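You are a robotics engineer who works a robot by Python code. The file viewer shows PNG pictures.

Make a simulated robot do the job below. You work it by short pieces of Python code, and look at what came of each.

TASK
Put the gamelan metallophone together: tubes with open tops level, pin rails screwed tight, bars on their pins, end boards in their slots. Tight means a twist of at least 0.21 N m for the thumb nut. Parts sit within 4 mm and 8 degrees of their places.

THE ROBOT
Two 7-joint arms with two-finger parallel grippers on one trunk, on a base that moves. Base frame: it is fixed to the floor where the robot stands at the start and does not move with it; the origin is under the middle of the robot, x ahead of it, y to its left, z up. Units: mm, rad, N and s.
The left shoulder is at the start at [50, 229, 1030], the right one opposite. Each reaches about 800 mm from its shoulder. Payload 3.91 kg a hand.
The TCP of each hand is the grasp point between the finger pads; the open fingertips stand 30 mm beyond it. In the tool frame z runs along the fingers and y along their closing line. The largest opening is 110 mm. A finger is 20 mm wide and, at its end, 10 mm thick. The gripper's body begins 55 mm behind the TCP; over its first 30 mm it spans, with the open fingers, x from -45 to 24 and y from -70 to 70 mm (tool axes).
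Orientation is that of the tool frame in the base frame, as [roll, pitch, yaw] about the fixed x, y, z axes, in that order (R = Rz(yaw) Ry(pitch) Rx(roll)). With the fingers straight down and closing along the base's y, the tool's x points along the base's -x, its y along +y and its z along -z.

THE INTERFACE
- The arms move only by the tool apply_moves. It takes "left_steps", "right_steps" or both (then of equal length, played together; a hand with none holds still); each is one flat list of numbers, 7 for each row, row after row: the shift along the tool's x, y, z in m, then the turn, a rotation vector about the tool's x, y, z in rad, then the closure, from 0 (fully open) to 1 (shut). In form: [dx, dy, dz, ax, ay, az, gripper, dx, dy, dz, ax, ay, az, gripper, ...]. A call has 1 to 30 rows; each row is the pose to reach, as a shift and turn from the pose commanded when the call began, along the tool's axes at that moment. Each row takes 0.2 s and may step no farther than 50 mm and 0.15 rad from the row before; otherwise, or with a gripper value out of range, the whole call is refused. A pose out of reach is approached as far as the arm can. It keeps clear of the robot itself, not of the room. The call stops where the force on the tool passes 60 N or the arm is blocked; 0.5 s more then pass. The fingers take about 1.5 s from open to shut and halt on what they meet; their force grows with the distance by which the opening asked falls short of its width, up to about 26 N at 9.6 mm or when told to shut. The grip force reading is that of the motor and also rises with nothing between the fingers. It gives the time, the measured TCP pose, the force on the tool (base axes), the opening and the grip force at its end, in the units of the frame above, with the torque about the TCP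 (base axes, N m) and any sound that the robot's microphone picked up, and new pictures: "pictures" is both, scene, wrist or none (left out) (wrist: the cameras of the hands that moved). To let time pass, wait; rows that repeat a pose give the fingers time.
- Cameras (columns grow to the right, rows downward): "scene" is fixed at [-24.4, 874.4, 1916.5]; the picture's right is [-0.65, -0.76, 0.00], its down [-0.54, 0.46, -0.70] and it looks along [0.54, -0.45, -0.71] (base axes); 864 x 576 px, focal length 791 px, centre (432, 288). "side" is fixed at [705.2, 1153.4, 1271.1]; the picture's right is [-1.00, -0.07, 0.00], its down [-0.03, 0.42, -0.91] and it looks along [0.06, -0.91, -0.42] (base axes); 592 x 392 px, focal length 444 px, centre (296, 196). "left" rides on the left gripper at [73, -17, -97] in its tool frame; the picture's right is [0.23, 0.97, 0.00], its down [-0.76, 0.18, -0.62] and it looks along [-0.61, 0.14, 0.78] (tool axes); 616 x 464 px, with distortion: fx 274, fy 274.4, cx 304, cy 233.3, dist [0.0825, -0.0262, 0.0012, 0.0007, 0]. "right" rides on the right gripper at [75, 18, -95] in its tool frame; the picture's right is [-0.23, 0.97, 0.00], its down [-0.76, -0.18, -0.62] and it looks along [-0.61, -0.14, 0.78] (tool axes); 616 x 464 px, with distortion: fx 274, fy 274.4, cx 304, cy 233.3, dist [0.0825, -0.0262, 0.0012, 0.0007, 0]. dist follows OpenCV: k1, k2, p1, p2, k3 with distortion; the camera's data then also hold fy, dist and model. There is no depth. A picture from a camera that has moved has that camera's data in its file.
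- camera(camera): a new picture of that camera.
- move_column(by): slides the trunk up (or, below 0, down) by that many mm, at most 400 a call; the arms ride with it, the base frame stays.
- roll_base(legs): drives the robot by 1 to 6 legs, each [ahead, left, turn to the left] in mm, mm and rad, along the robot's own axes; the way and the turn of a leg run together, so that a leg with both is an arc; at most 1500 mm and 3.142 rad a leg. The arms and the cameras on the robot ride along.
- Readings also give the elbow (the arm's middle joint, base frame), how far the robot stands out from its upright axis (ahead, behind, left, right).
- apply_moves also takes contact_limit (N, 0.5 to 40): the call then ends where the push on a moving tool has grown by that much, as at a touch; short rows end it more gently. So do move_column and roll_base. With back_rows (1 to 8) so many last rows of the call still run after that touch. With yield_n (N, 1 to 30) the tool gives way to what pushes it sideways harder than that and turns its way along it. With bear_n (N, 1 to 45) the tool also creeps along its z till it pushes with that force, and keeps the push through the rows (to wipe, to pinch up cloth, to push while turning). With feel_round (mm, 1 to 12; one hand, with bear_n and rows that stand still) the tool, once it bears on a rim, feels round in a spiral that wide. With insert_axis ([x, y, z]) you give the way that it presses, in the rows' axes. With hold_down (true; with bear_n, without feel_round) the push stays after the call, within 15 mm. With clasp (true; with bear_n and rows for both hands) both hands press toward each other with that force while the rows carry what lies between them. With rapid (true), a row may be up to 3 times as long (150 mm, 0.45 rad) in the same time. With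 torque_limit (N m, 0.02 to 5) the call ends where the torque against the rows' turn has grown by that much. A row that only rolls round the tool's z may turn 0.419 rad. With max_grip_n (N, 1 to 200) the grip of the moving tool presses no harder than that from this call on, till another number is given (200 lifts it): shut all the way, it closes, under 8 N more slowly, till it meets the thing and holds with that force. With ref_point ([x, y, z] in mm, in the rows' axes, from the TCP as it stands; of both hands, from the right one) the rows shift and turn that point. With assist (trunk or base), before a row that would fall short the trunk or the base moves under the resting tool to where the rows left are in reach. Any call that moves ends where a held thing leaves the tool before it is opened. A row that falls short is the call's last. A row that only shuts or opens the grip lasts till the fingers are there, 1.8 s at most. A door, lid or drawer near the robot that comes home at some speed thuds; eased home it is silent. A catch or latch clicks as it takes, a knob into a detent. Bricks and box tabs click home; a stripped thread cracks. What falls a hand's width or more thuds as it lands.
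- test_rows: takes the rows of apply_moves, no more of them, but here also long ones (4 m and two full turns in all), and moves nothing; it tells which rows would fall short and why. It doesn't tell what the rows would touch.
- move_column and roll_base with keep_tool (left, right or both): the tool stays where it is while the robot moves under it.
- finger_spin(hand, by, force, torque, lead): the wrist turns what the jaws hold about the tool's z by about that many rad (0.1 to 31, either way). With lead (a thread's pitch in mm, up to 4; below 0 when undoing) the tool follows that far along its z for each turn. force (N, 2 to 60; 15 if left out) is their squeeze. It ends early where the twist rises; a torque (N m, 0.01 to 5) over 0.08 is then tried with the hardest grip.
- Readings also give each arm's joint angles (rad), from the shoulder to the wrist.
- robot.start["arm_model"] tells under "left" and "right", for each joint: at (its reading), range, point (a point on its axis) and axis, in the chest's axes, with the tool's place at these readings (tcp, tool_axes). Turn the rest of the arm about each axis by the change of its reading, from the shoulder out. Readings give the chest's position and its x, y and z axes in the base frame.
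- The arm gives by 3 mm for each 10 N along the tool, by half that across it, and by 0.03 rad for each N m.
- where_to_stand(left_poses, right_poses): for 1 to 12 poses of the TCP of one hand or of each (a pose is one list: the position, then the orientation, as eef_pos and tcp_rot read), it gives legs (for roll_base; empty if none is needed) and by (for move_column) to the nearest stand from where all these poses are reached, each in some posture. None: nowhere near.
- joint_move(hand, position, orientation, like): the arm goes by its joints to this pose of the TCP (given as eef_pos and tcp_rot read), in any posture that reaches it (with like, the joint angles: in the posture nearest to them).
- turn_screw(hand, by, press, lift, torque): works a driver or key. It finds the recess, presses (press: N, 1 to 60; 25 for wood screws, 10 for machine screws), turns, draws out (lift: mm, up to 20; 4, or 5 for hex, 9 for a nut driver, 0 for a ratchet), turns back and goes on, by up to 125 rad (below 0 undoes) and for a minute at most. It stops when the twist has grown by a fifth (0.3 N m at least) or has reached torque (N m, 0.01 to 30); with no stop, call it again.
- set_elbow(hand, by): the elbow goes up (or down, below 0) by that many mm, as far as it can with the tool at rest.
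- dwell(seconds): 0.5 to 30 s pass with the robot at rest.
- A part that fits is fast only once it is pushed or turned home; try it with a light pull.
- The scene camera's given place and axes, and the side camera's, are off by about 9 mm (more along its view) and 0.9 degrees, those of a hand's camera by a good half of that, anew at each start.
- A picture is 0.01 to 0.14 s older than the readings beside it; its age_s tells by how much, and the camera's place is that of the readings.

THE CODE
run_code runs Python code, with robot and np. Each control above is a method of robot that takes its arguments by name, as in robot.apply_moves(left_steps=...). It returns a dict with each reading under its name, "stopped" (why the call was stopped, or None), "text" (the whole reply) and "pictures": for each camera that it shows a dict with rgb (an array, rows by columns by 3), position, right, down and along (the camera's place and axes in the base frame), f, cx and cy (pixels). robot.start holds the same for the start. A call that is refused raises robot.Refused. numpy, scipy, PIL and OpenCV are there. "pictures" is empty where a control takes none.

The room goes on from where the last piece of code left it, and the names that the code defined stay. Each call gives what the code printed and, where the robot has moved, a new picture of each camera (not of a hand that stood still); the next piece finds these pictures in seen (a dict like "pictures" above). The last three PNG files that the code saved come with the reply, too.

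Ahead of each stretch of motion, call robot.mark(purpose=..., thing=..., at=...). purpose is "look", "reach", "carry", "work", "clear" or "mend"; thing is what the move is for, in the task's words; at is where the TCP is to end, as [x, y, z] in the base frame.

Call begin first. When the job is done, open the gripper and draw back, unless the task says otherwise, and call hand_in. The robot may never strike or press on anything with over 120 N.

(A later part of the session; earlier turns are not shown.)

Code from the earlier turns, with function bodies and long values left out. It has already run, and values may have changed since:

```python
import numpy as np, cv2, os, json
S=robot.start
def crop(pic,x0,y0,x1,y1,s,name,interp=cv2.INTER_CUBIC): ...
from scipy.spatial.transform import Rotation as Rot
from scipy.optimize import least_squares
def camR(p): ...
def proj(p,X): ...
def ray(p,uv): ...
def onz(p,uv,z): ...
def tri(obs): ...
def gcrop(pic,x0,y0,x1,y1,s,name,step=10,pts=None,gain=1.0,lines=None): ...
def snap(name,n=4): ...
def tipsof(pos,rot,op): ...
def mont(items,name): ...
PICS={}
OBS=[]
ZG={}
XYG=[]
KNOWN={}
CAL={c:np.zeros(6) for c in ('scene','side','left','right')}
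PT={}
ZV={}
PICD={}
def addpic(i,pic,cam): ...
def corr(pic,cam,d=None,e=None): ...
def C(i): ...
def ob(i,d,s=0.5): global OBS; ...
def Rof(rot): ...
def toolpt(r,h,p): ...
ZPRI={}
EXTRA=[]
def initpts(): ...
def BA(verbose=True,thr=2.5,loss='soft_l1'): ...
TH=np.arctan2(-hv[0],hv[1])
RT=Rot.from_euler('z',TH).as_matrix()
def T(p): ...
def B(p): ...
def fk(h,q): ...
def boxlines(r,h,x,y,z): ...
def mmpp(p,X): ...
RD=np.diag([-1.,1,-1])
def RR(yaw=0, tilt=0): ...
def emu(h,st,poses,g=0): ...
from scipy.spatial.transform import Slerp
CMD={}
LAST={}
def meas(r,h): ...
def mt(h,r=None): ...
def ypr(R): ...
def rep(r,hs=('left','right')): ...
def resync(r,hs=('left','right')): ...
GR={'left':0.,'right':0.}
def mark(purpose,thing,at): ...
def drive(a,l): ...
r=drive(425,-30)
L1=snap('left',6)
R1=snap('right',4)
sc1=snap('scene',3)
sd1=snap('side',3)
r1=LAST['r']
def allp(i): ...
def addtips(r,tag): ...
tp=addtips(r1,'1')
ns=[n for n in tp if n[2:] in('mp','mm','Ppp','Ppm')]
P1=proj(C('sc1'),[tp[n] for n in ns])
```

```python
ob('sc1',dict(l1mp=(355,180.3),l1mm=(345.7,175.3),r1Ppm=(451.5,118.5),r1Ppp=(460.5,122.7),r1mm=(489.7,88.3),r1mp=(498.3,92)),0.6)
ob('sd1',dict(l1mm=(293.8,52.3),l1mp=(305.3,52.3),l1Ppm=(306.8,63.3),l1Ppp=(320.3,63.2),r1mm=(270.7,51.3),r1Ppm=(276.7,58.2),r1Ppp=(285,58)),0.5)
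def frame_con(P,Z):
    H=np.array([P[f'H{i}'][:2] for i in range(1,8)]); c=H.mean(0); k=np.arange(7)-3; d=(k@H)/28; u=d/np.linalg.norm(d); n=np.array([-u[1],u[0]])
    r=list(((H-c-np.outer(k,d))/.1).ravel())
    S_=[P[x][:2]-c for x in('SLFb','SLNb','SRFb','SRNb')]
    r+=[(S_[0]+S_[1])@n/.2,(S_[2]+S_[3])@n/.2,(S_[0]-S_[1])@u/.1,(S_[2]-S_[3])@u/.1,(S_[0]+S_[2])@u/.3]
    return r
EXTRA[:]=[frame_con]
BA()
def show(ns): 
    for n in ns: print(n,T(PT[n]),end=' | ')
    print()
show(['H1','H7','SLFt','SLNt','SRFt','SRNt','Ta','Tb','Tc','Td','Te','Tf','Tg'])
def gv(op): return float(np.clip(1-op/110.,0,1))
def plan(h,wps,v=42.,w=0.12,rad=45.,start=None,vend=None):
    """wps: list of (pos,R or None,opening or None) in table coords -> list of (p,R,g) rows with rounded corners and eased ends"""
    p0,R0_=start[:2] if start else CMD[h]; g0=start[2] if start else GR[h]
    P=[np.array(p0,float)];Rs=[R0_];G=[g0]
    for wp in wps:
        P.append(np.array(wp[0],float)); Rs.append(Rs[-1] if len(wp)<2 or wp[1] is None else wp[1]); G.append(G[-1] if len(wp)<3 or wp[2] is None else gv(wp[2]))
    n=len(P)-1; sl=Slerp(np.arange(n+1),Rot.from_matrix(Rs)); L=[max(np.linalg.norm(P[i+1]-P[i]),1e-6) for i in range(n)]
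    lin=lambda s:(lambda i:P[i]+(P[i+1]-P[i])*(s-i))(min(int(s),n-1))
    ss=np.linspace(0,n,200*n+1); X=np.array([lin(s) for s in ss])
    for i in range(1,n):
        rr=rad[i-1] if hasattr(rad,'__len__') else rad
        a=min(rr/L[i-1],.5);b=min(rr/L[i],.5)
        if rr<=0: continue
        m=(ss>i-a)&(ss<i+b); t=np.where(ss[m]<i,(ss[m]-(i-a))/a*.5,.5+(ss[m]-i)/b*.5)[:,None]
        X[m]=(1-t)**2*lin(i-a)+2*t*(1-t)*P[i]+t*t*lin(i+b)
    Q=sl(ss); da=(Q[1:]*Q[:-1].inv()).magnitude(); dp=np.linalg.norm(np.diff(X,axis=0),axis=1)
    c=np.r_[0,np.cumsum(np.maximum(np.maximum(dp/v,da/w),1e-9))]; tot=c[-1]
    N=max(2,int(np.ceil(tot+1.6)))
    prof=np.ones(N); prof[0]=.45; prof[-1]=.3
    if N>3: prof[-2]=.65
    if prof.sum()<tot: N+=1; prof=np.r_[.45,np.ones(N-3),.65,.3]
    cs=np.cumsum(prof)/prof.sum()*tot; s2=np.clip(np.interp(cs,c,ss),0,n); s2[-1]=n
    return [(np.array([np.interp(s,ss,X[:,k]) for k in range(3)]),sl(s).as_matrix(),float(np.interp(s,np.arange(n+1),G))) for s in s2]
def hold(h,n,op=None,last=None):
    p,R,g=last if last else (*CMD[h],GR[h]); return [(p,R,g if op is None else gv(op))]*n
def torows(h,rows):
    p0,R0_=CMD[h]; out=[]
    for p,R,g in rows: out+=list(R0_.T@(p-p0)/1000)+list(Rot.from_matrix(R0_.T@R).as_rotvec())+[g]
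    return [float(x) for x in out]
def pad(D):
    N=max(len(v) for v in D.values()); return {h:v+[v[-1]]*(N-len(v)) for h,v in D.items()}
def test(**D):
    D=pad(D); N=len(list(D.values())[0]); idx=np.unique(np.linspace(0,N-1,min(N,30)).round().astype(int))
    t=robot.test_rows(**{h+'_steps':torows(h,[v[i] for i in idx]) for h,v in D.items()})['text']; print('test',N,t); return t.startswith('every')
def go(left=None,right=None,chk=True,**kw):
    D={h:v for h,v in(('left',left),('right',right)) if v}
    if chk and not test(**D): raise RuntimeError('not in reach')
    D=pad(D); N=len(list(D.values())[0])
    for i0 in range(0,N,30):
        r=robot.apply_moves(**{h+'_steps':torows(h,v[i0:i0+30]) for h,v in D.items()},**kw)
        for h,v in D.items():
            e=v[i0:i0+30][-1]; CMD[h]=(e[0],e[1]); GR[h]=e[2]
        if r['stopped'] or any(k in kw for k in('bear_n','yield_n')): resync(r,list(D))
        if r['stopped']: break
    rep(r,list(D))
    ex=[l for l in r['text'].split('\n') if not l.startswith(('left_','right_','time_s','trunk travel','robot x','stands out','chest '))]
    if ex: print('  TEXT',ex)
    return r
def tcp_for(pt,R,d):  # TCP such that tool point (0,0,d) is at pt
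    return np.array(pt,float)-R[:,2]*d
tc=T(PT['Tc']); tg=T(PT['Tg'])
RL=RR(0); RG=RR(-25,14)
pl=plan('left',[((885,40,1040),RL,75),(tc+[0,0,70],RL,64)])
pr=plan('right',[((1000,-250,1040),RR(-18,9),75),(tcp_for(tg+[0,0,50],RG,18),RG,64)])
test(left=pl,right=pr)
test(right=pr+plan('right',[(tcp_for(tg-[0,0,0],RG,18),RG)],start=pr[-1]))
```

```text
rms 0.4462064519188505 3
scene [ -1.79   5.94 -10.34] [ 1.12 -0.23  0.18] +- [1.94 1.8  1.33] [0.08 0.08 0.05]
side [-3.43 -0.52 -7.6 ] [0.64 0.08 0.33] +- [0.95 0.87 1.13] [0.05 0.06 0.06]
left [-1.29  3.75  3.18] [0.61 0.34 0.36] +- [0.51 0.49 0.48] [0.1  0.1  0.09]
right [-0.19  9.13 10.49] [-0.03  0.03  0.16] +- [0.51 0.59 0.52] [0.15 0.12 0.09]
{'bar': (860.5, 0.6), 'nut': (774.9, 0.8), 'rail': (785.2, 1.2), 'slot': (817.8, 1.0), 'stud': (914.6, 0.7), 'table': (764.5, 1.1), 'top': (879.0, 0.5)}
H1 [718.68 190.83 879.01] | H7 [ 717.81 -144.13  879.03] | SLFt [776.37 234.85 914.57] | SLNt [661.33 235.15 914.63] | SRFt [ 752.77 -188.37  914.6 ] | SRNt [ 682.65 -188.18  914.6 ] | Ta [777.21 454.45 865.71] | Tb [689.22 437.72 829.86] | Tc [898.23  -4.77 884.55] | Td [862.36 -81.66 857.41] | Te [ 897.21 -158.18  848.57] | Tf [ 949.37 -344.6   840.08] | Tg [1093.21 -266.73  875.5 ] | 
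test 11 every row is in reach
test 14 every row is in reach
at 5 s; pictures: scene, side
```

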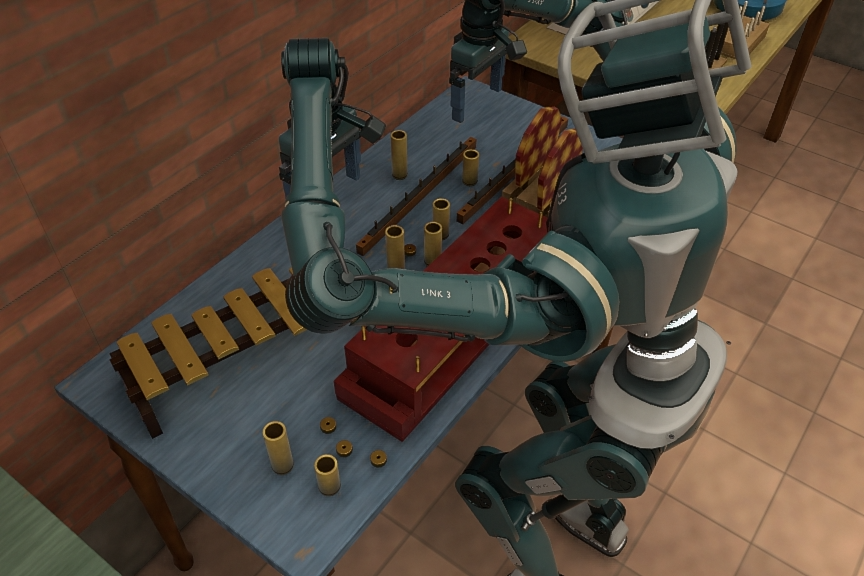

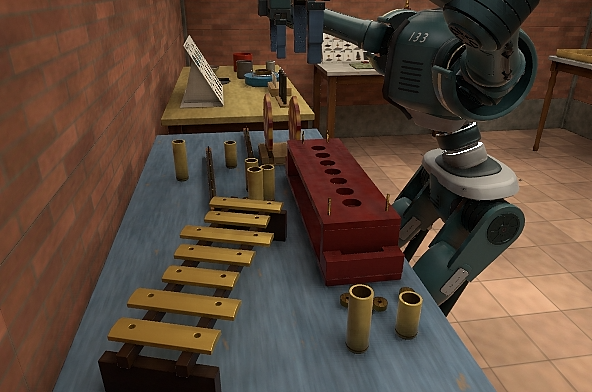

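```python
mark('reach','longest tube (left hand), second longest tube (right hand)',tc+[0,0,70])
r=go(left=pl,right=pr,chk=False)
def circ_fit(c,X0,rad,search=4.,n=72,sign=0,free_r=True,minstr=3,sub=None):
    """fit a horizontal circle (base coords) to colour edges; sign>0: brighter outside"""
    im=cv2.GaussianBlur(c['rgb'].astype(np.float32),(0,0),0.6); X=np.array(X0,float).copy(); rr=rad
    for it,srch in enumerate((search,min(search,1.8),min(search,1.2))):
        th=np.linspace(0,2*np.pi,n,endpoint=False); U=np.c_[np.cos(th),np.sin(th),0*th]; ts=np.linspace(-srch,srch,41); Q=[];W=[]
        for u in U:
            if sub is not None and not sub(T(u)): continue
            pts=X+np.outer(rr+ts,u); uv=proj(c,pts).astype(np.float32)
            if uv.min()<1 or uv[:,0].max()>im.shape[1]-2 or uv[:,1].max()>im.shape[0]-2: continue
            v=cv2.remap(im,uv[None,:,0],uv[None,:,1],cv2.INTER_CUBIC)[0]; dl=np.linalg.norm(uv[-1]-uv[0])/40
            g=cv2.GaussianBlur(np.gradient(v,axis=0),(1,0),sigmaX=.01,sigmaY=max(.35/dl,.5))/dl
            m=np.linalg.norm(g,axis=1) if sign==0 else np.maximum(sign*g.sum(1)/1.7,0)
            k=m.argmax()
            if k in(0,40) or m[k]<minstr: continue
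            den=m[k-1]-2*m[k]+m[k+1]; off=.5*(m[k-1]-m[k+1])/den if den<0 else 0
            Q.append(X+(rr+ts[k]+off*(ts[1]-ts[0]))*u);W.append(m[k])
        if len(Q)<8: return None
        Q=np.array(Q)
        f=lambda x:np.r_[np.linalg.norm(Q[:,:2]-x[:2],axis=1)-x[2],(x[2]-rad)*(0.05 if free_r else 30)]
        s=least_squares(f,[X[0],X[1],rr],loss='cauchy',f_scale=.25); X[:2]=s.x[:2]; rr=s.x[2]
    inl=np.abs(s.fun[:-1])<.4
    return dict(X=X,r=rr,n=int(inl.sum()),rms=float(np.sqrt(np.mean(s.fun[:-1][inl]**2))) if inl.any() else 9,uv=proj(c,X)[0],Q=Q)
def ring(c,X,r,n=40):
    th=np.linspace(0,2*np.pi,n); return proj(c,np.array(X)+r*np.c_[np.cos(th),np.sin(th),0*th])
NP=[1]
def look(h,n=4):
    NP[0]+=1; i=h[0].upper()+str(NP[0]); addpic(i,snap(h,n),h); RD_[i]=LAST['r']; return i
RD_={}
iL=look('left'); iR=look('right'); print(iL,iR)
for i,ns in((iL,['Tc','Td']),(iR,['Tg'])):
    c=C(i); ls=[]
    for n in ns:
        for rad,sg in((18,-1),(14,1)):
            f=circ_fit(c,PT[n],rad,sign=sg,search=3)
            if f: print(i,n,T(f['X'])-T(PT[n]),f['r'],f['n'],f['rms']); ls.append(ring(c,f['X'],f['r']))
    gcrop(c,0,0,616,330,2,i+'.png',step=0,lines=ls,pts=allp(i),gain=1.2)
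```

```text
t 7.3 stopped None chest [ 426.26  -30.85 1127.9 ] {}
  left [898.09  -6.31 954.  ] ypr [-0.22  0.06  0.03]  err [-0.14 -1.54 -0.55][ 0.03 -0.06 -0.22] F [ 0.1  -0.44 -0.1 ] M [-0.   -0.02 -0.02] op 63.6 gf 0.0 
     q [1.845, 0.258, -1.885, 1.524, -1.288, 1.349, -1.955] elb [ 770.56  261.21 1205.6 ]
  right [1090.44 -264.27  942.3 ] ypr [-24.92  13.98  -0.21]  err [ 1.17  0.62 -0.67][-0.17  0.1   0.03] F [0.26 0.25 0.3 ] M [ 0.01 -0.    0.01] op 63.6 gf 0.0 
     q [1.63, 0.391, -1.723, 0.85, -1.641, 1.36, -2.224] elb [ 772.45 -359.55 1142.7 ]
  TEXT ["left joints allow a turn about the tool's z of: [1.047, -5.236]", "right joints allow a turn about the tool's z of: [5.236, -0.698]"]
L2 R3
L2 Tc [-0.36  0.55  0.  ] 17.847686663902802 72 0.09080456978230089
L2 Tc [-0.26  0.5   0.  ] 14.202991990422051 72 0.07590273870693717
L2 Td [-0.53  0.52  0.  ] 17.843723804296648 63 0.09839380696092284
L2 Td [-0.45  0.54  0.  ] 14.23861585866219 72 0.07730688815614593
R3 Tg [ 0.86 -0.47  0.  ] 17.59893488626226 70 0.09703736558926507
R3 Tg [ 1.1 -0.5  0. ] 14.215076377490401 72 0.06227506328063916
at 7 s; pictures: scene, right, left, side, L2.png, R3.png
```

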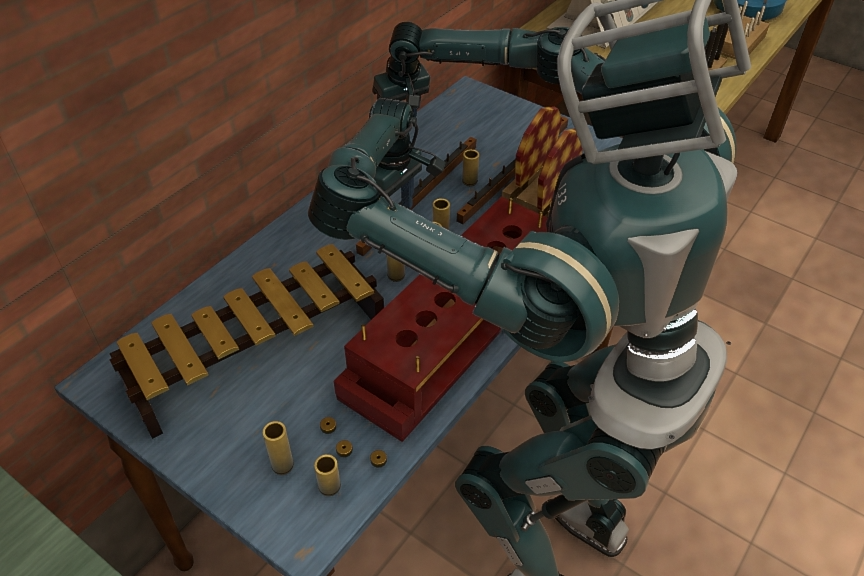

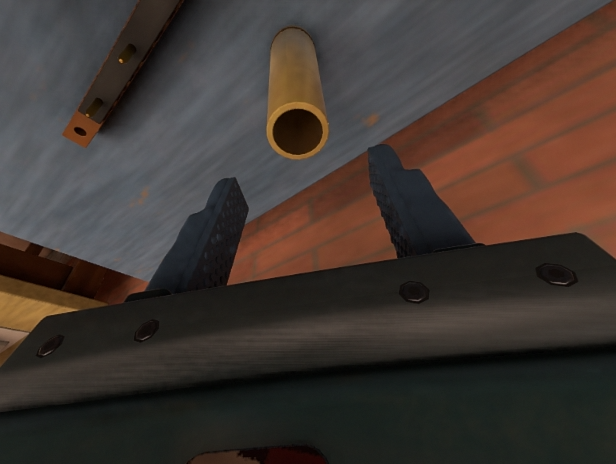

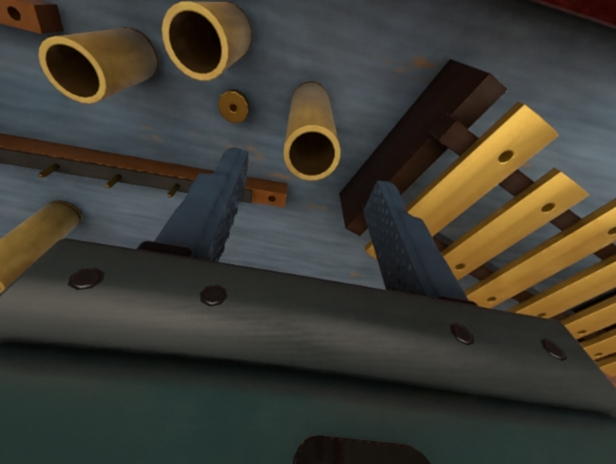

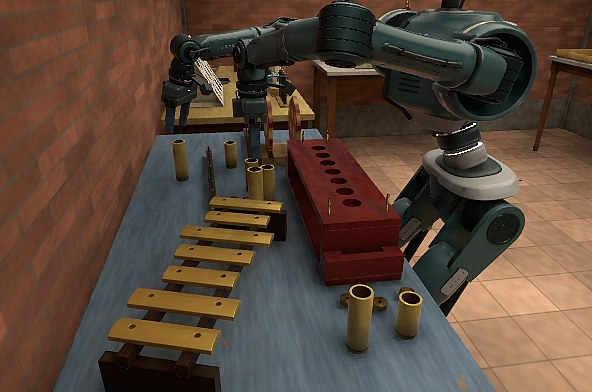

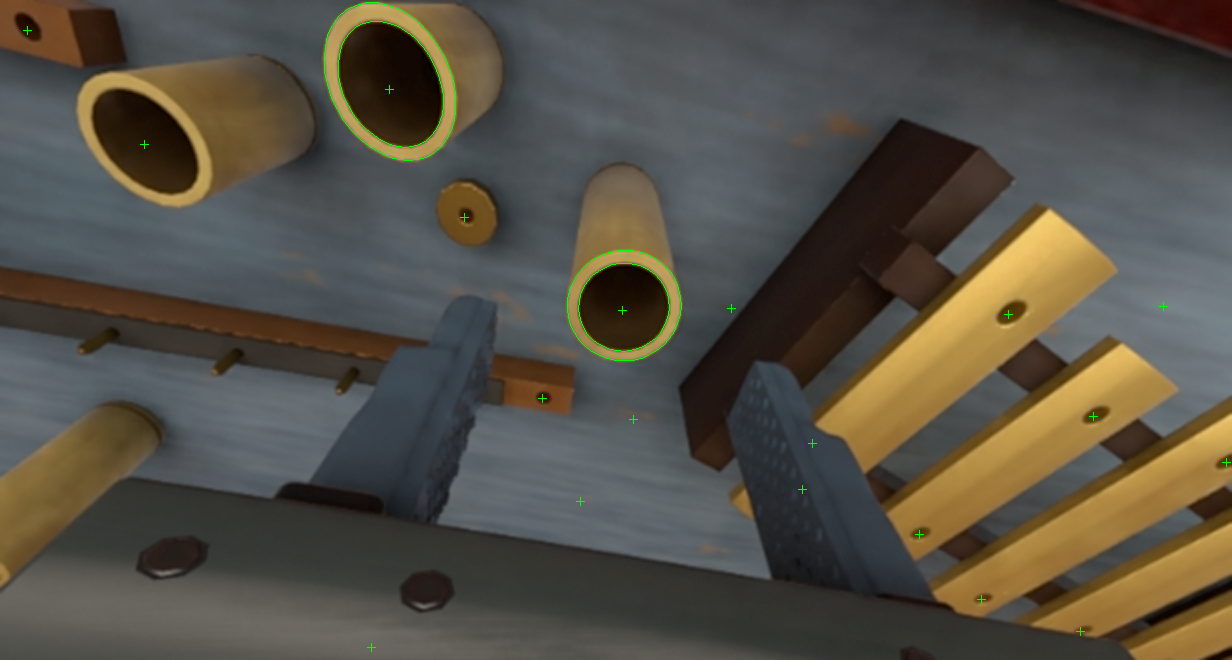

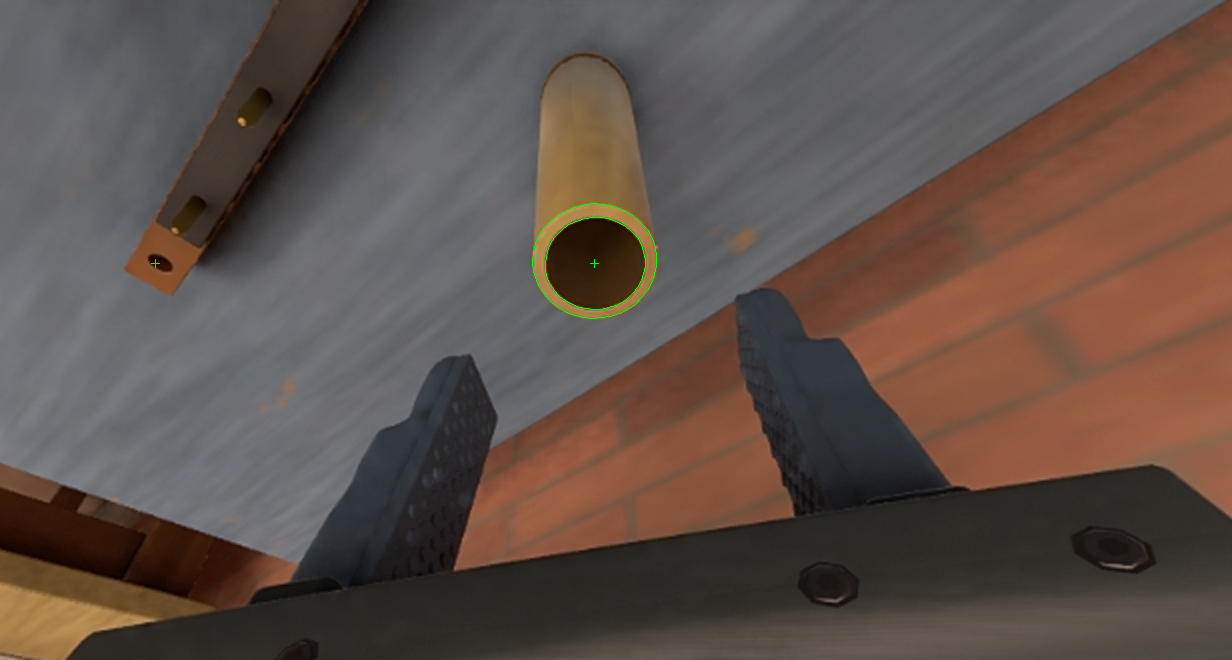

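```python
def auto(i,spec,s=0.4,verb=True):
    c=C(i); ls=[]
    for n,(rad,sg,srch) in spec.items():
        f=circ_fit(c,PT[n],rad,sign=sg,search=srch)
        if f and f['n']>=30:
            ob(i,{n:f['uv']},s); ls.append(ring(c,f['X'],f['r']))
            if verb: print(' ',i,n,(T(f['X'])-T(PT[n]))[:2],'r %.2f n %d'%(f['r'],f['n']))
        elif verb: print(' ',i,n,'failed',f and f['n'])
    return ls
TUBE=(14.2,1,3); BH=(4.2,1,2); RH=(3.6,1,2.5); HOLE=(19.2,0,2.5)
auto('L2',dict(Tc=TUBE,Td=TUBE,Te=TUBE,B7n=BH,B6n=BH,B6f=BH,RAl=RH,RBl=RH,N4=(13.5,0,2)))
auto('R3',dict(Tg=TUBE,RAr=RH))
BA(); show(['Tc','Tg','H1','H2'])
def aim(h,p,R):
    pm,Rm=mt(h); pc,Rc=CMD[h]
    return np.array(p,float)-(pm-pc), (Rm@Rc.T).T@R
tc=T(PT['Tc']); tg=T(PT['Tg'])
a=aim('left',tcp_for(tc,RL,16),RL); b=aim('right',tcp_for(tg,RG,18),RG)
pl=plan('left',[(a[0],a[1],54)],v=25); pr=plan('right',[(b[0],b[1],54)],v=25)
D=pad(dict(left=pl,right=pr))
r=go(left=D['left']+hold('left',1,0,pl[-1]),right=D['right']+hold('right',1,0,pr[-1]))
```

```text
L2 Tc [-0.26  0.5 ] r 14.20 n 72
  L2 Td [-0.45  0.55] r 14.24 n 72
  L2 Te [-0.24  0.63] r 14.18 n 72
  L2 B7n [-0.82  0.46] r 4.33 n 72
  L2 B6n [-0.9   0.25] r 4.13 n 72
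  L2 B6f [-0.76  0.25] r 4.09 n 59
  L2 RAl [-0.29  0.47] r 3.96 n 72
  L2 RBl [-1.01  0.44] r 4.13 n 72
  L2 N4 [-1.04  1.  ] r 13.77 n 60
  R3 Tg [ 1.1 -0.5] r 14.22 n 72
  R3 RAr [1.19 1.56] r 4.19 n 72
rms 0.44961072491850346 3
scene [ -1.31   5.64 -10.8 ] [ 1.14 -0.21  0.19] +- [1.59 1.5  1.21] [0.06 0.07 0.05]
side [-3.17 -0.54 -7.98] [0.65 0.09 0.34] +- [0.91 0.84 0.96] [0.05 0.05 0.06]
left [-1.58  3.91  3.3 ] [0.61 0.31 0.35] +- [0.4 0.4 0.4] [0.09 0.08 0.07]
right [-0.24  9.1  10.17] [-0.02  0.04  0.18] +- [0.47 0.53 0.47] [0.12 0.1  0.09]
{'bar': (860.5, 0.5), 'nut': (774.8, 0.7), 'rail': (785.0, 0.9), 'slot': (817.8, 0.9), 'stud': (914.5, 0.7), 'table': (764.5, 1.0), 'top': (878.9, 0.4)}
Tc [898.4   -4.53 884.55] | Tg [1094.17 -267.36  875.02] | H1 [718.67 190.93 878.92] | H2 [718.52 135.1  878.88] | 
test 5 every row is in reach
t 9.3 stopped None chest [ 426.28  -30.76 1127.9 ] {}
  left [898.41  -4.53 900.7 ] ypr [ 0.47 -0.11 -0.09]  err [-0.13 -1.54 -0.4 ][-0.06  0.06  0.26] F [-0.8   0.09  0.1 ] M [0.   0.   0.01] op 34.5 gf 26.1 
     q [1.754, 0.246, -1.934, 1.518, -1.367, 1.269, -1.93] elb [ 778.47  257.77 1175.7 ]
  right [1091.82 -266.66  892.5 ] ypr [-24.92  13.75   0.03]  err [ 2.76 -0.52 -0.65][-0.04  0.31  0.12] F [ 0.63 -0.36  0.1 ] M [-0.02  0.05 -0.03] op 34.8 gf 26.2 
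     q [1.548, 0.382, -1.737, 0.827, -1.662, 1.278, -2.22] elb [ 773.74 -352.04 1119.3 ]
  TEXT ["left joints allow a turn about the tool's z of: [1.047, -5.236]", "right joints allow a turn about the tool's z of: [5.236, -0.698]"]
at 9 s; pictures: scene, right, left, side
```

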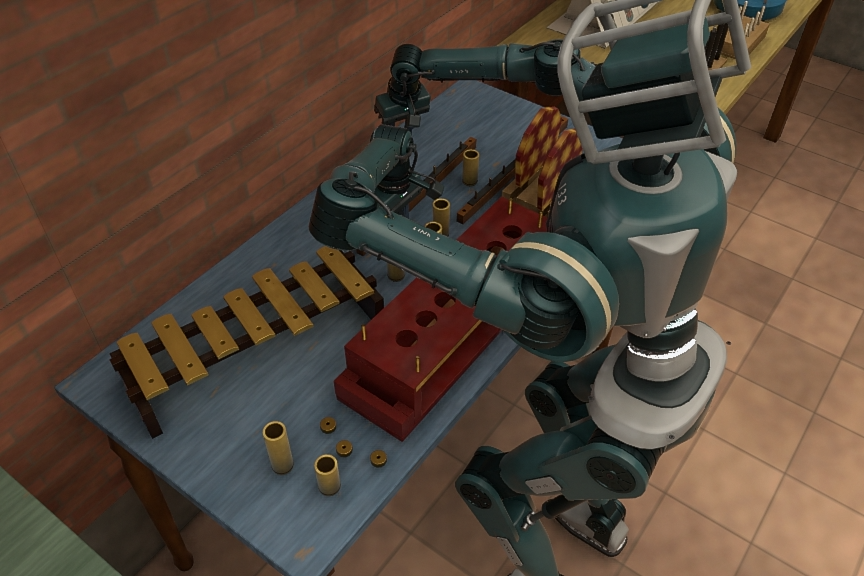

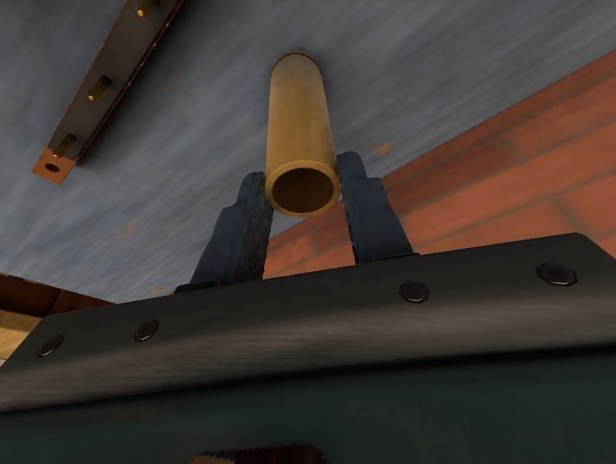

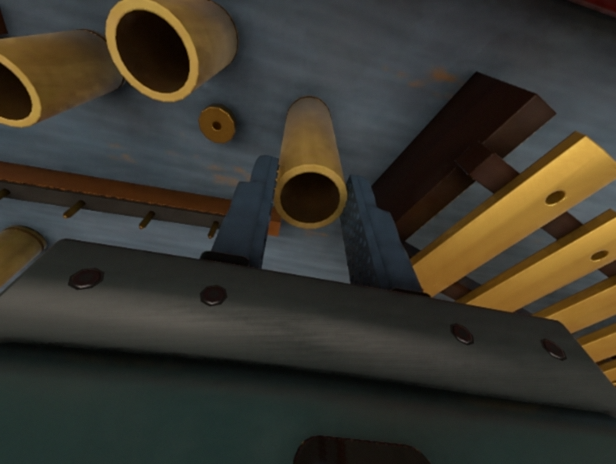

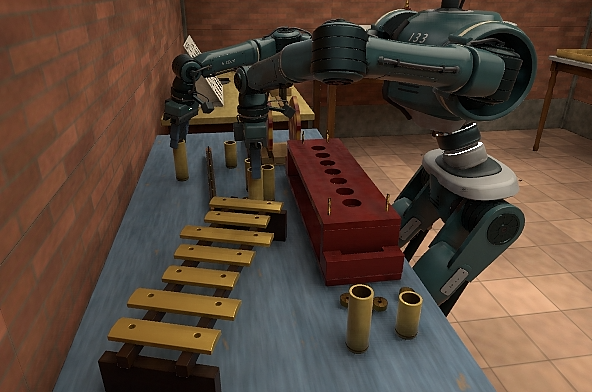

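```python
HELD={}
def ctab(c):  # camera in table coords
    q=dict(c); q['position']=T(c['position'])
    for k in('right','down','along'): q[k]=T(c[k])
    return q
def intool(h,n,i=None):
    i=i or look(h); c=C(i); f=circ_fit(c,PT[n],14.2,sign=1,search=4); f2=circ_fit(c,f['X'],17.85,sign=-1,search=1.5)
    p,R=mt(h); X=T(f['X'])
    HELD[h]=dict(n=n,c=R.T@(X-p),u=R.T@np.array([0,0,1.]),L=PT[n][2]-ZV['table'],img=i)
    print(h,n,'shift',X-T(PT[n]),'r',round(f['r'],2),f2 and round(f2['r'],2),'tool',HELD[h]['c'],HELD[h]['u'],'L',HELD[h]['L'])
intool('left','Tc'); intool('right','Tg')
def tubeR(h,yaw):
    u=HELD[h]['u']; tilt=np.degrees(np.arctan2(u[0],-u[2]))
    return RR(yaw,-tilt)
def tube_tcp(h,R,hole,zbot):
    H=HELD[h]; top=np.r_[T(PT[hole])[:2],zbot+H['L']]; return top-R@H['c']
R=tubeR('left',10); print(R@HELD['left']['u'], tubeR('right',0)@HELD['right']['u'])
ZT=ZV['top']; p=tube_tcp('left',R,'H1',ZT+12); p0=CMD['left'][0]
mark('carry','longest tube',tube_tcp('left',R,'H1',778))
r=go(left=plan('left',[(p0+[0,0,150],None),(p+[20,-20,22],R),(p,R)],rad=[70,25]))
i=look('left'); ls=auto(i,{f'H{k}':HOLE for k in range(1,5)})
gcrop(C(i),0,0,616,330,2,'a.png',step=0,lines=ls,pts=allp(i),gain=1.2)
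```

```text
left Tc shift [ 1.   -0.65  0.  ] r 14.2 17.73 tool [-1.02 -0.63 16.15] [ 0. -0. -1.] L 120.08423282985973
right Tg shift [-0.29 -1.55  0.  ] r 14.22 17.59 tool [ 1.41 -1.18 17.65] [-0.24  0.   -0.97] L 110.54771104093675
[ 0. -0.  1.] [0. 0. 1.]
test 12 every row is in reach
t 12.1 stopped None chest [ 426.65  -31.36 1130.4 ] {}
  left [ 717.37  189.95 1027.2 ] ypr [10.1  -0.06 -0.15]  err [-0.21 -1.43  0.07][-0.14 -0.08  0.1 ] F [-0.19  0.05 -0.8 ] M [-0.01  0.02 -0.05] op 34.5 gf 25.6 
     q [2.185, 1.119, -1.868, 2.407, -1.203, 1.553, -1.726] elb [ 602.13  470.56 1216.  ]
  TEXT ["left joints allow a turn about the tool's z of: [1.222, -4.887]"]
  L6 H1 failed 25
  L6 H2 [1.12 0.9 ] r 19.32 n 58
  L6 H3 [0.8  1.03] r 19.39 n 70
  L6 H4 [0.74 1.2 ] r 19.30 n 40
at 12 s; pictures: scene, left, side, a.png
```

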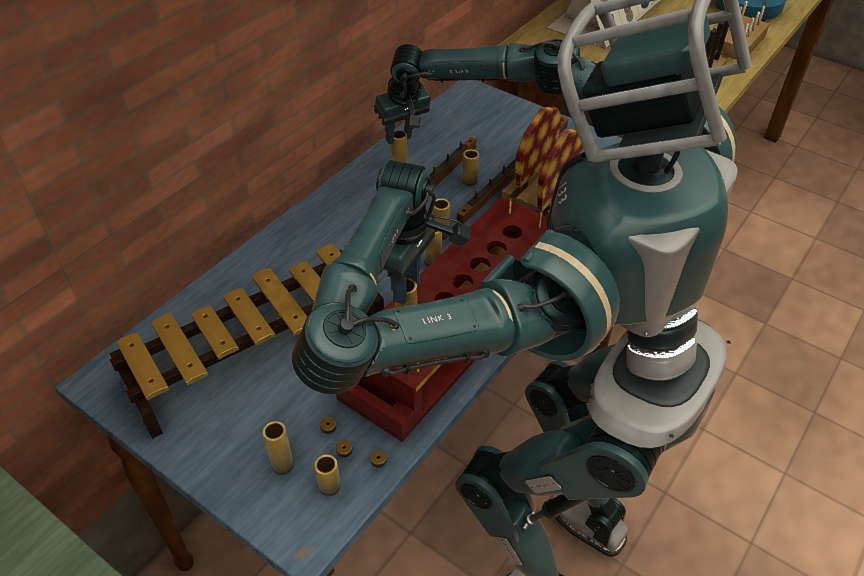

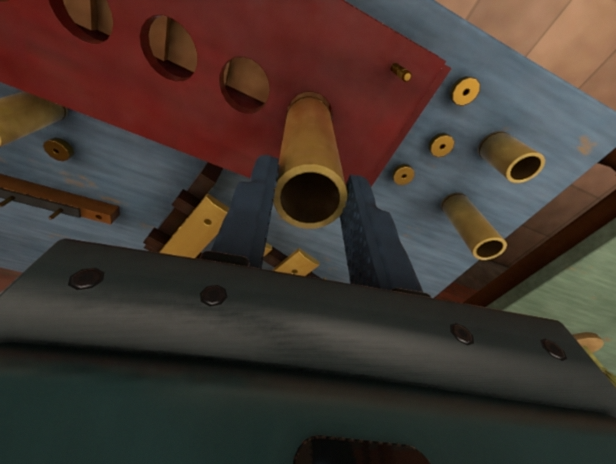

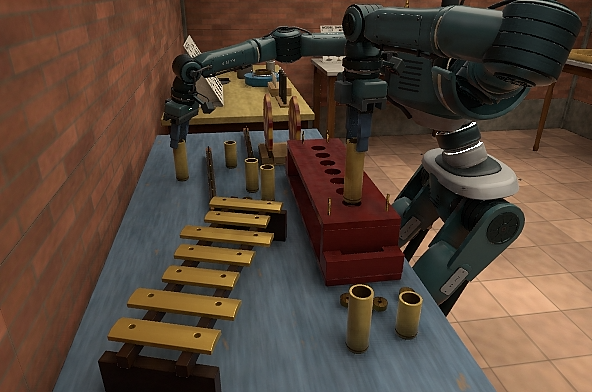

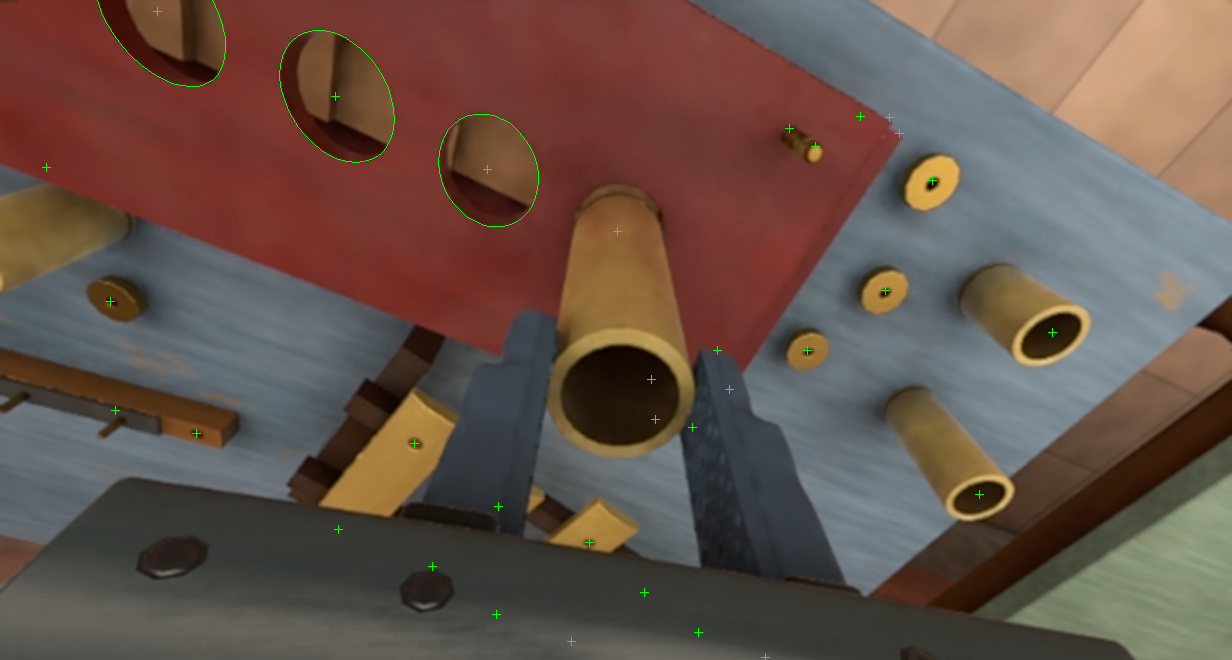

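```python
auto(i,dict(Ta=TUBE,Tb=TUBE,N1=(13.7,0,2),N2=(13.7,0,2),N3=(13.7,0,2),SLNt=(2.8,-1,1.5),RAl=(4.1,1,2),B7n=BH))
YC=[]  # (point name, tcp pos base, tool y base)
def ycon(P,Z): return [((P[n]-p)@y)/.3 for n,p,y in YC if n in P]
def zeq(P,Z): return [(P[a][2]-P[b][2])/.2 for a,b in ZEQ if a in P and b in P]
ZEQ=[]
EXTRA[:]=[frame_con,ycon,zeq]
def addheld(h):
    H=HELD[h]; j=H['img']; p,R=meas(RD_[j],h); X=p+R@H['c']; n=H['n']+'_h'; PT[n]=X; ob(j,{n:proj(C(j),X)[0]},.3); YC.append((n,p,R[:,1])); ZEQ.append((n,H['n']))
def updheld(h):
    H=HELD[h]; p,R=meas(RD_[H['img']],h); H['c']=R.T@(PT[H['n']+'_h']-p); print('held',h,H['c'])
auto('L4',dict(Td=TUBE,N4=(13.7,0,2),B7n=BH,B6n=BH)); auto('R5',dict(RAr=(4.1,1,2)))
addheld('left');addheld('right');BA();updheld('left');updheld('right')
show(['H1','H2','SLNt'])
def tubeview(h,hole,i,name='a.png'):
    c=C(i); H=HELD[h]; p,R=meas(RD_[i],h); top=p+R@H['c']; bot=top-R@H['u']*H['L']
    print('foot - hole',T(bot)-T(PT[hole]),'top-hole',T(top)-T(PT[hole]))
    uv=proj(c,bot)[0].astype(int); x0,y0=max(uv[0]-55,0),max(uv[1]-45,0)
    pts=np.r_[ring(c,bot,18,25),ring(c,top,14.2,25)]
    mont([(c,x0,y0,x0+110,y0+140,5,dict(gain=1.4,step=0)),(c,x0,y0,x0+110,y0+140,5,dict(gain=1.4,step=0,pts=pts,lines=[ring(c,PT[hole],19.3)]))],name)
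    return T(bot)
tubeview('left','H1',i)
```

```text
L6 Ta [2.23 2.12] r 14.04 n 57
  L6 Tb [2.15 1.61] r 13.99 n 65
  L6 N1 [0.57 0.74] r 13.45 n 45
  L6 N2 [1.51 0.47] r 13.37 n 53
  L6 N3 [1.31 1.05] r 13.26 n 64
  L6 SLNt [1.61 1.18] r 2.00 n 72
  L6 RAl [0.55 0.47] r 3.90 n 46
  L6 B7n [0.16 0.74] r 4.05 n 63
  L4 Td [ 0.97 -0.56] r 14.28 n 72
  L4 N4 [ 0.71 -0.68] r 13.74 n 61
  L4 B7n [ 1.03 -1.21] r 4.28 n 72
  L4 B6n [ 0.9  -1.71] r 4.19 n 64
  R5 RAr [-0.01 -1.06] r 4.14 n 72
rms 0.4823192941583325 3
scene [ -1.94   6.4  -10.87] [ 1.1  -0.23  0.17] +- [1.46 1.4  1.13] [0.06 0.06 0.05]
side [-3.48 -0.17 -8.  ] [0.63 0.09 0.31] +- [0.88 0.82 0.9 ] [0.05 0.05 0.05]
left [-1.29  3.61  2.69] [0.67 0.33 0.4 ] +- [0.32 0.33 0.35] [0.07 0.07 0.06]
right [ 0.25  8.85 10.01] [0.05 0.09 0.2 ] +- [0.39 0.5  0.46] [0.12 0.09 0.08]
{'bar': (860.6, 0.4), 'nut': (774.7, 0.6), 'rail': (785.5, 0.8), 'slot': (817.8, 0.9), 'stud': (914.8, 0.6), 'table': (764.5, 1.0), 'top': (879.1, 0.4)}
held left [-0.33 -0.05 15.97]
held right [ 2.31 -0.28 16.32]
H1 [718.99 191.2  879.08] | H2 [718.81 135.37 879.06] | SLNt [661.95 235.68 914.84] | 
foot - hole [-1.16 -1.39 12.07] top-hole [ -1.3   -1.29 132.15]
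at 12 s; pictures: a.png
```

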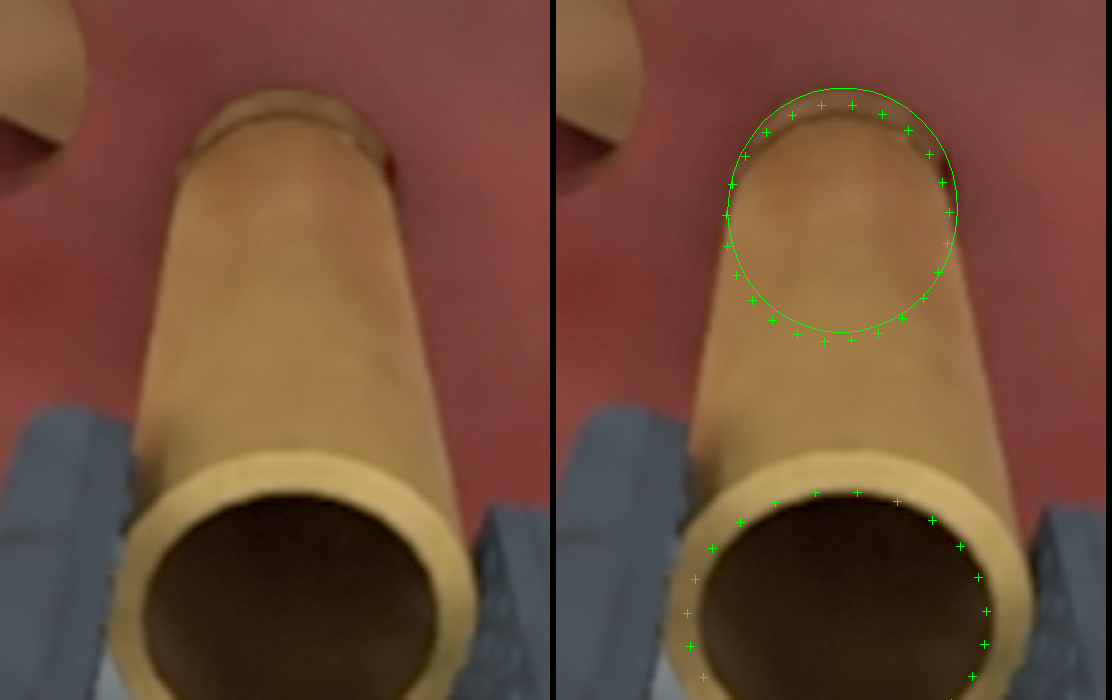

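```python
def BA(verbose=True,thr=3,maxit=10):
    initpts()
    names=sorted({o[1] for o in OBS if o[1] not in KNOWN})
    zs=sorted({ZG[n] for n in names if n in ZG})
    byp={i:[o for o in OBS if o[0]==i] for i in PICS}; byp={i:v for i,v in byp.items() if v}
    cams=list(CAL); wp=[i for i in byp if PICS[i][1] in('left','right') and not i.endswith('f')]
    x=np.r_[np.concatenate([CAL[c] for c in cams]),np.concatenate([PICD.get(i,np.zeros(6)) for i in wp]),[ZV.get(z,800.) for z in zs],np.concatenate([PT[n] for n in names])]
    a=24;b=a+6*len(wp);c_=b+len(zs); NI={n:c_+3*k for k,n in enumerate(names)}; WI={i:a+6*k for k,i in enumerate(wp)}
    def un(x):
        P={n:x[j:j+3] for n,j in NI.items()}; P.update(KNOWN)
        return {c:x[6*k:6*k+6] for k,c in enumerate(cams)},{i:x[j:j+6] for i,j in WI.items()},dict(zip(zs,x[b:c_])),P
    def other(x):
        cal,pd,Z,P=un(x); r=[[(P[n][2]-Z[ZG[n]])/.2 for n in names if n in ZG]]
        for m,n in XYG:
            if m in P and n in P: r.append((P[m][:2]-P[n][:2])/.2)
        r.append([(Z[g]-v)/s for g,(v,s) in ZPRI.items() if g in Z])
        for f in EXTRA: r.append(np.ravel(f(P,Z)))
        return np.concatenate(r)
    for it in range(maxit):
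        cal,pd,Z,P=un(x); Js=[];rs=[];big=[]
        for i,oo in byp.items():
            pic,cam=PICS[i]; X=np.array([P[o[1]] for o in oo]); s=np.array([o[3] for o in oo])[:,None]; d=cal[cam]+pd.get(i,0)
            q=corr(pic,cam,d); u0=proj(q,X); e=u0-np.array([o[2] for o in oo]); J=np.zeros((len(oo),2,len(x)))
            for k in range(6):
                dd=d.copy(); dd[k]+=1e-5; g=(proj(corr(pic,cam,dd),X)-u0)/1e-5
                J[:,:,6*cams.index(cam)+k]=g
                if i in WI: J[:,:,WI[i]+k]=g
            for k in range(3):
                XX=X.copy(); XX[:,k]+=1e-4; g=(proj(q,XX)-u0)/1e-4
                for m,o in enumerate(oo):
                    if o[1] in NI: J[m,:,NI[o[1]]+k]=g[m]
            Js.append((J/s[:,:,None]).reshape(-1,len(x))); rs.append((e/s).ravel())
            big+=[(i,o[1],ee) for o,ee in zip(oo,e) if np.linalg.norm(ee)/o[3]>thr]
        sg=np.concatenate([(9,9,14,.016,.016,.016) if c in('scene','side') else (5,5,6,.009,.009,.009) for c in cams]+[(.45,.45,.45,.0011,.0011,.0011)]*len(wp))
        J=np.zeros((b,len(x))); J[np.arange(b),np.arange(b)]=1/sg; Js.append(J); rs.append(x[:b]/sg)
        r0=other(x); J=np.zeros((len(r0),len(x)))
        for k in range(b,len(x)):
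            y=x.copy(); y[k]+=1e-4; J[:,k]=(other(y)-r0)/1e-4
        Js.append(J); rs.append(r0); J=np.vstack(Js); r=np.concatenate(rs)
        w=(1+(r/2.5)**2)**-.5 if it else np.ones(len(r)); A=J.T@(J*w[:,None]); A+=1e-9*np.eye(len(x))
        dx=np.linalg.solve(A,-J.T@(r*w)); x=x+dx
        if it>1 and np.abs(dx).max()<0.02: break
    cal,pd,Z,P=un(x); CAL.update(cal); PICD.update(pd); ZV.update(Z); PT.update({n:P[n] for n in names})
    sd=np.sqrt(np.diag(np.linalg.inv(A))); globals()['PSD']={n:sd[j:j+3] for n,j in NI.items()}
    for z in big: print('  big',*z)
    if verbose:
        print('rms',round(np.sqrt(np.mean(r**2)),2),it)
        for k,c in enumerate(cams): print(c,CAL[c][:3],np.degrees(CAL[c][3:]),'+-',sd[6*k:6*k+3],np.degrees(sd[6*k+3:6*k+6]))
        print({k:(round(float(ZV[k]),1),round(float(sd[b+j]),1)) for j,k in enumerate(zs)})
def zeq(P,Z): return [(P[a][2]-P[b][2])/.5 for a,b in ZEQ if a in P and b in P]
EXTRA[:]=[frame_con,ycon,zeq]
for k,o in enumerate(OBS):
    if o[0][0] in 'LR' and (o[1] in KNOWN or o[1].endswith('_h')):
        PICS[o[0]+'f']=PICS[o[0]]; OBS[k]=(o[0]+'f',)+o[1:]
def addheld(h):
    H=HELD[h]; j=H['img']; p,R=tpose(j,base=True); X=p+R@H['c']; n=H['n']+'_h'; PT[n]=X; PICS[j+'f']=PICS[j]
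    ob(j+'f',{n:proj(C(j),X)[0]},.3); p,R=meas(RD_[j],h); YC.append((n,p,R[:,1])); ZEQ.append((n,H['n']))
def tpose(i,base=False):
    pic,h=PICS[i]; p,R=meas(RD_[i],h); c0=corr(pic,h); c1=C(i); M=camR(c1).T@camR(c0)
    p,R=c1['position']+M@(p-c0['position']),M@R
    return (p,R) if base else (T(p),RT.T@R)
BA();updheld('left');updheld('right')
for j in RD_: print(j,tpose(j)[0]-mt(PICS[j][1],RD_[j])[0],ypr(tpose(j)[1]))
def tubeview(h,hole,i,name='a.png'):
    c=C(i); H=HELD[h]; p,R=tpose(i,True); top=p+R@H['c']; bot=top-R@H['u']*H['L']
    print('foot - hole',T(bot)-T(PT[hole]),'top-hole',T(top)-T(PT[hole]))
    uv=proj(c,bot)[0].astype(int); x0,y0=max(uv[0]-55,0),max(uv[1]-45,0)
    pts=np.r_[ring(c,bot,18,25),ring(c,top,14.2,25)]
    mont([(c,x0,y0,x0+110,y0+140,5,dict(gain=1.4,step=0)),(c,x0,y0,x0+110,y0+140,5,dict(gain=1.4,step=0,pts=pts,lines=[ring(c,PT[hole],19.3)]))],name)
    return T(bot)
tubeview('left','H1',i); show(['H1','H7'])
```

```text
rms 0.47 2
scene [ -1.67   6.73 -11.01] [ 1.09 -0.22  0.17] +- [1.55 1.44 1.2 ] [0.06 0.06 0.05]
side [-3.31 -0.09 -8.12] [0.62 0.1  0.31] +- [0.9  0.83 0.95] [0.05 0.05 0.06]
left [-1.2   3.79  2.82] [0.66 0.35 0.43] +- [0.31 0.34 0.38] [0.09 0.08 0.07]
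right [ 0.32  8.9  10.38] [0.06 0.1  0.21] +- [0.35 0.43 0.49] [0.13 0.1  0.09]
{'bar': (860.5, 0.5), 'nut': (774.6, 0.6), 'rail': (785.5, 0.8), 'slot': (817.7, 0.9), 'stud': (914.7, 0.6), 'table': (764.4, 1.1), 'top': (879.0, 0.4)}
held left [-0.9  -0.31 16.18]
held right [ 2.29 -0.45 15.91]
L2 [ 0.72 -0.35 -0.05] [-0.26  0.1   0.02]
R3 [-0.26 -0.13  0.11] [-24.92  13.98  -0.24]
L4 [-0.45  0.4   0.28] [ 0.49 -0.12 -0.05]
R5 [-0.04  0.1  -0.12] [-24.93  13.74   0.05]
L6 [-0.55 -0.56 -0.11] [10.13 -0.1  -0.2 ]
foot - hole [-1.17 -2.17 11.78] top-hole [ -1.24  -1.94 131.87]
H1 [718.99 191.11 879.04] | H7 [ 718.   -143.92  879.08] |
at 12 s; pictures: a.png
```

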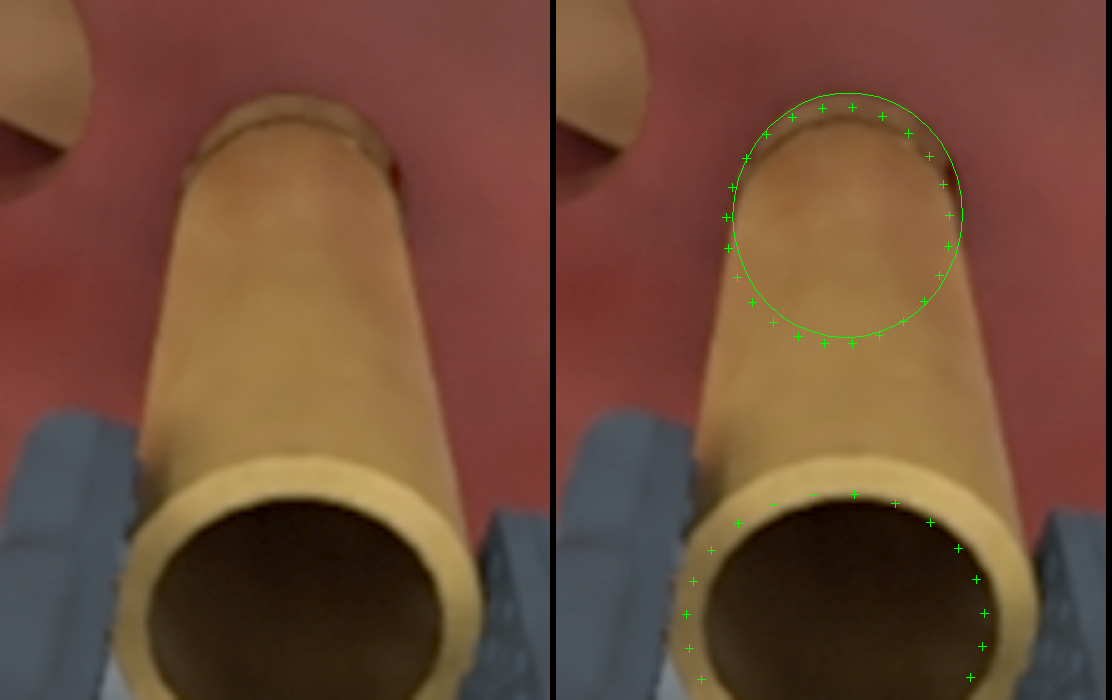

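```python
q=robot.camera(camera='left'); print(q['text'][:600])
for j,rr in list(RD_.items())+[('L0',S),('L1',r1),('R0',S),('R1',r1)]:
    pic,h=PICS[j]; p,R=meas(rr,h); print(j,R.T@(pic['position']-p),np.degrees(Rot.from_matrix(R.T@camR(pic).T).as_rotvec()))
print(q['pictures']['left']['position'],PICS['L6'][0]['position'],seen['left']['position'])
```

```text
taken
L2 [ 73.36 -17.35 -96.48] [-32.47 -25.7   73.68]
R3 [ 76.42  18.66 -95.45] [-27.53 -34.63  98.8 ]
L4 [ 72.44 -18.06 -96.53] [-32.54 -25.76  73.9 ]
R5 [ 77.25  17.79 -96.42] [-27.41 -34.66  98.8 ]
L6 [ 71.95 -16.13 -95.29] [-32.5  -25.83  73.91]
L0 [ 72.2  -17.41 -95.74] [-32.56 -25.87  73.62]
L1 [ 73.62 -18.26 -95.81] [-32.43 -25.9   73.66]
R0 [ 76.47  18.66 -96.13] [-27.41 -34.58  98.9 ]
R1 [ 75.85  18.57 -95.61] [-27.5  -34.59  98.73]
[ 593.8  308.7 1122.6] [ 593.8  308.7 1122.6] [ 593.8  308.7 1122.6]
at 12 s; pictures: none, as the robot has not moved
```

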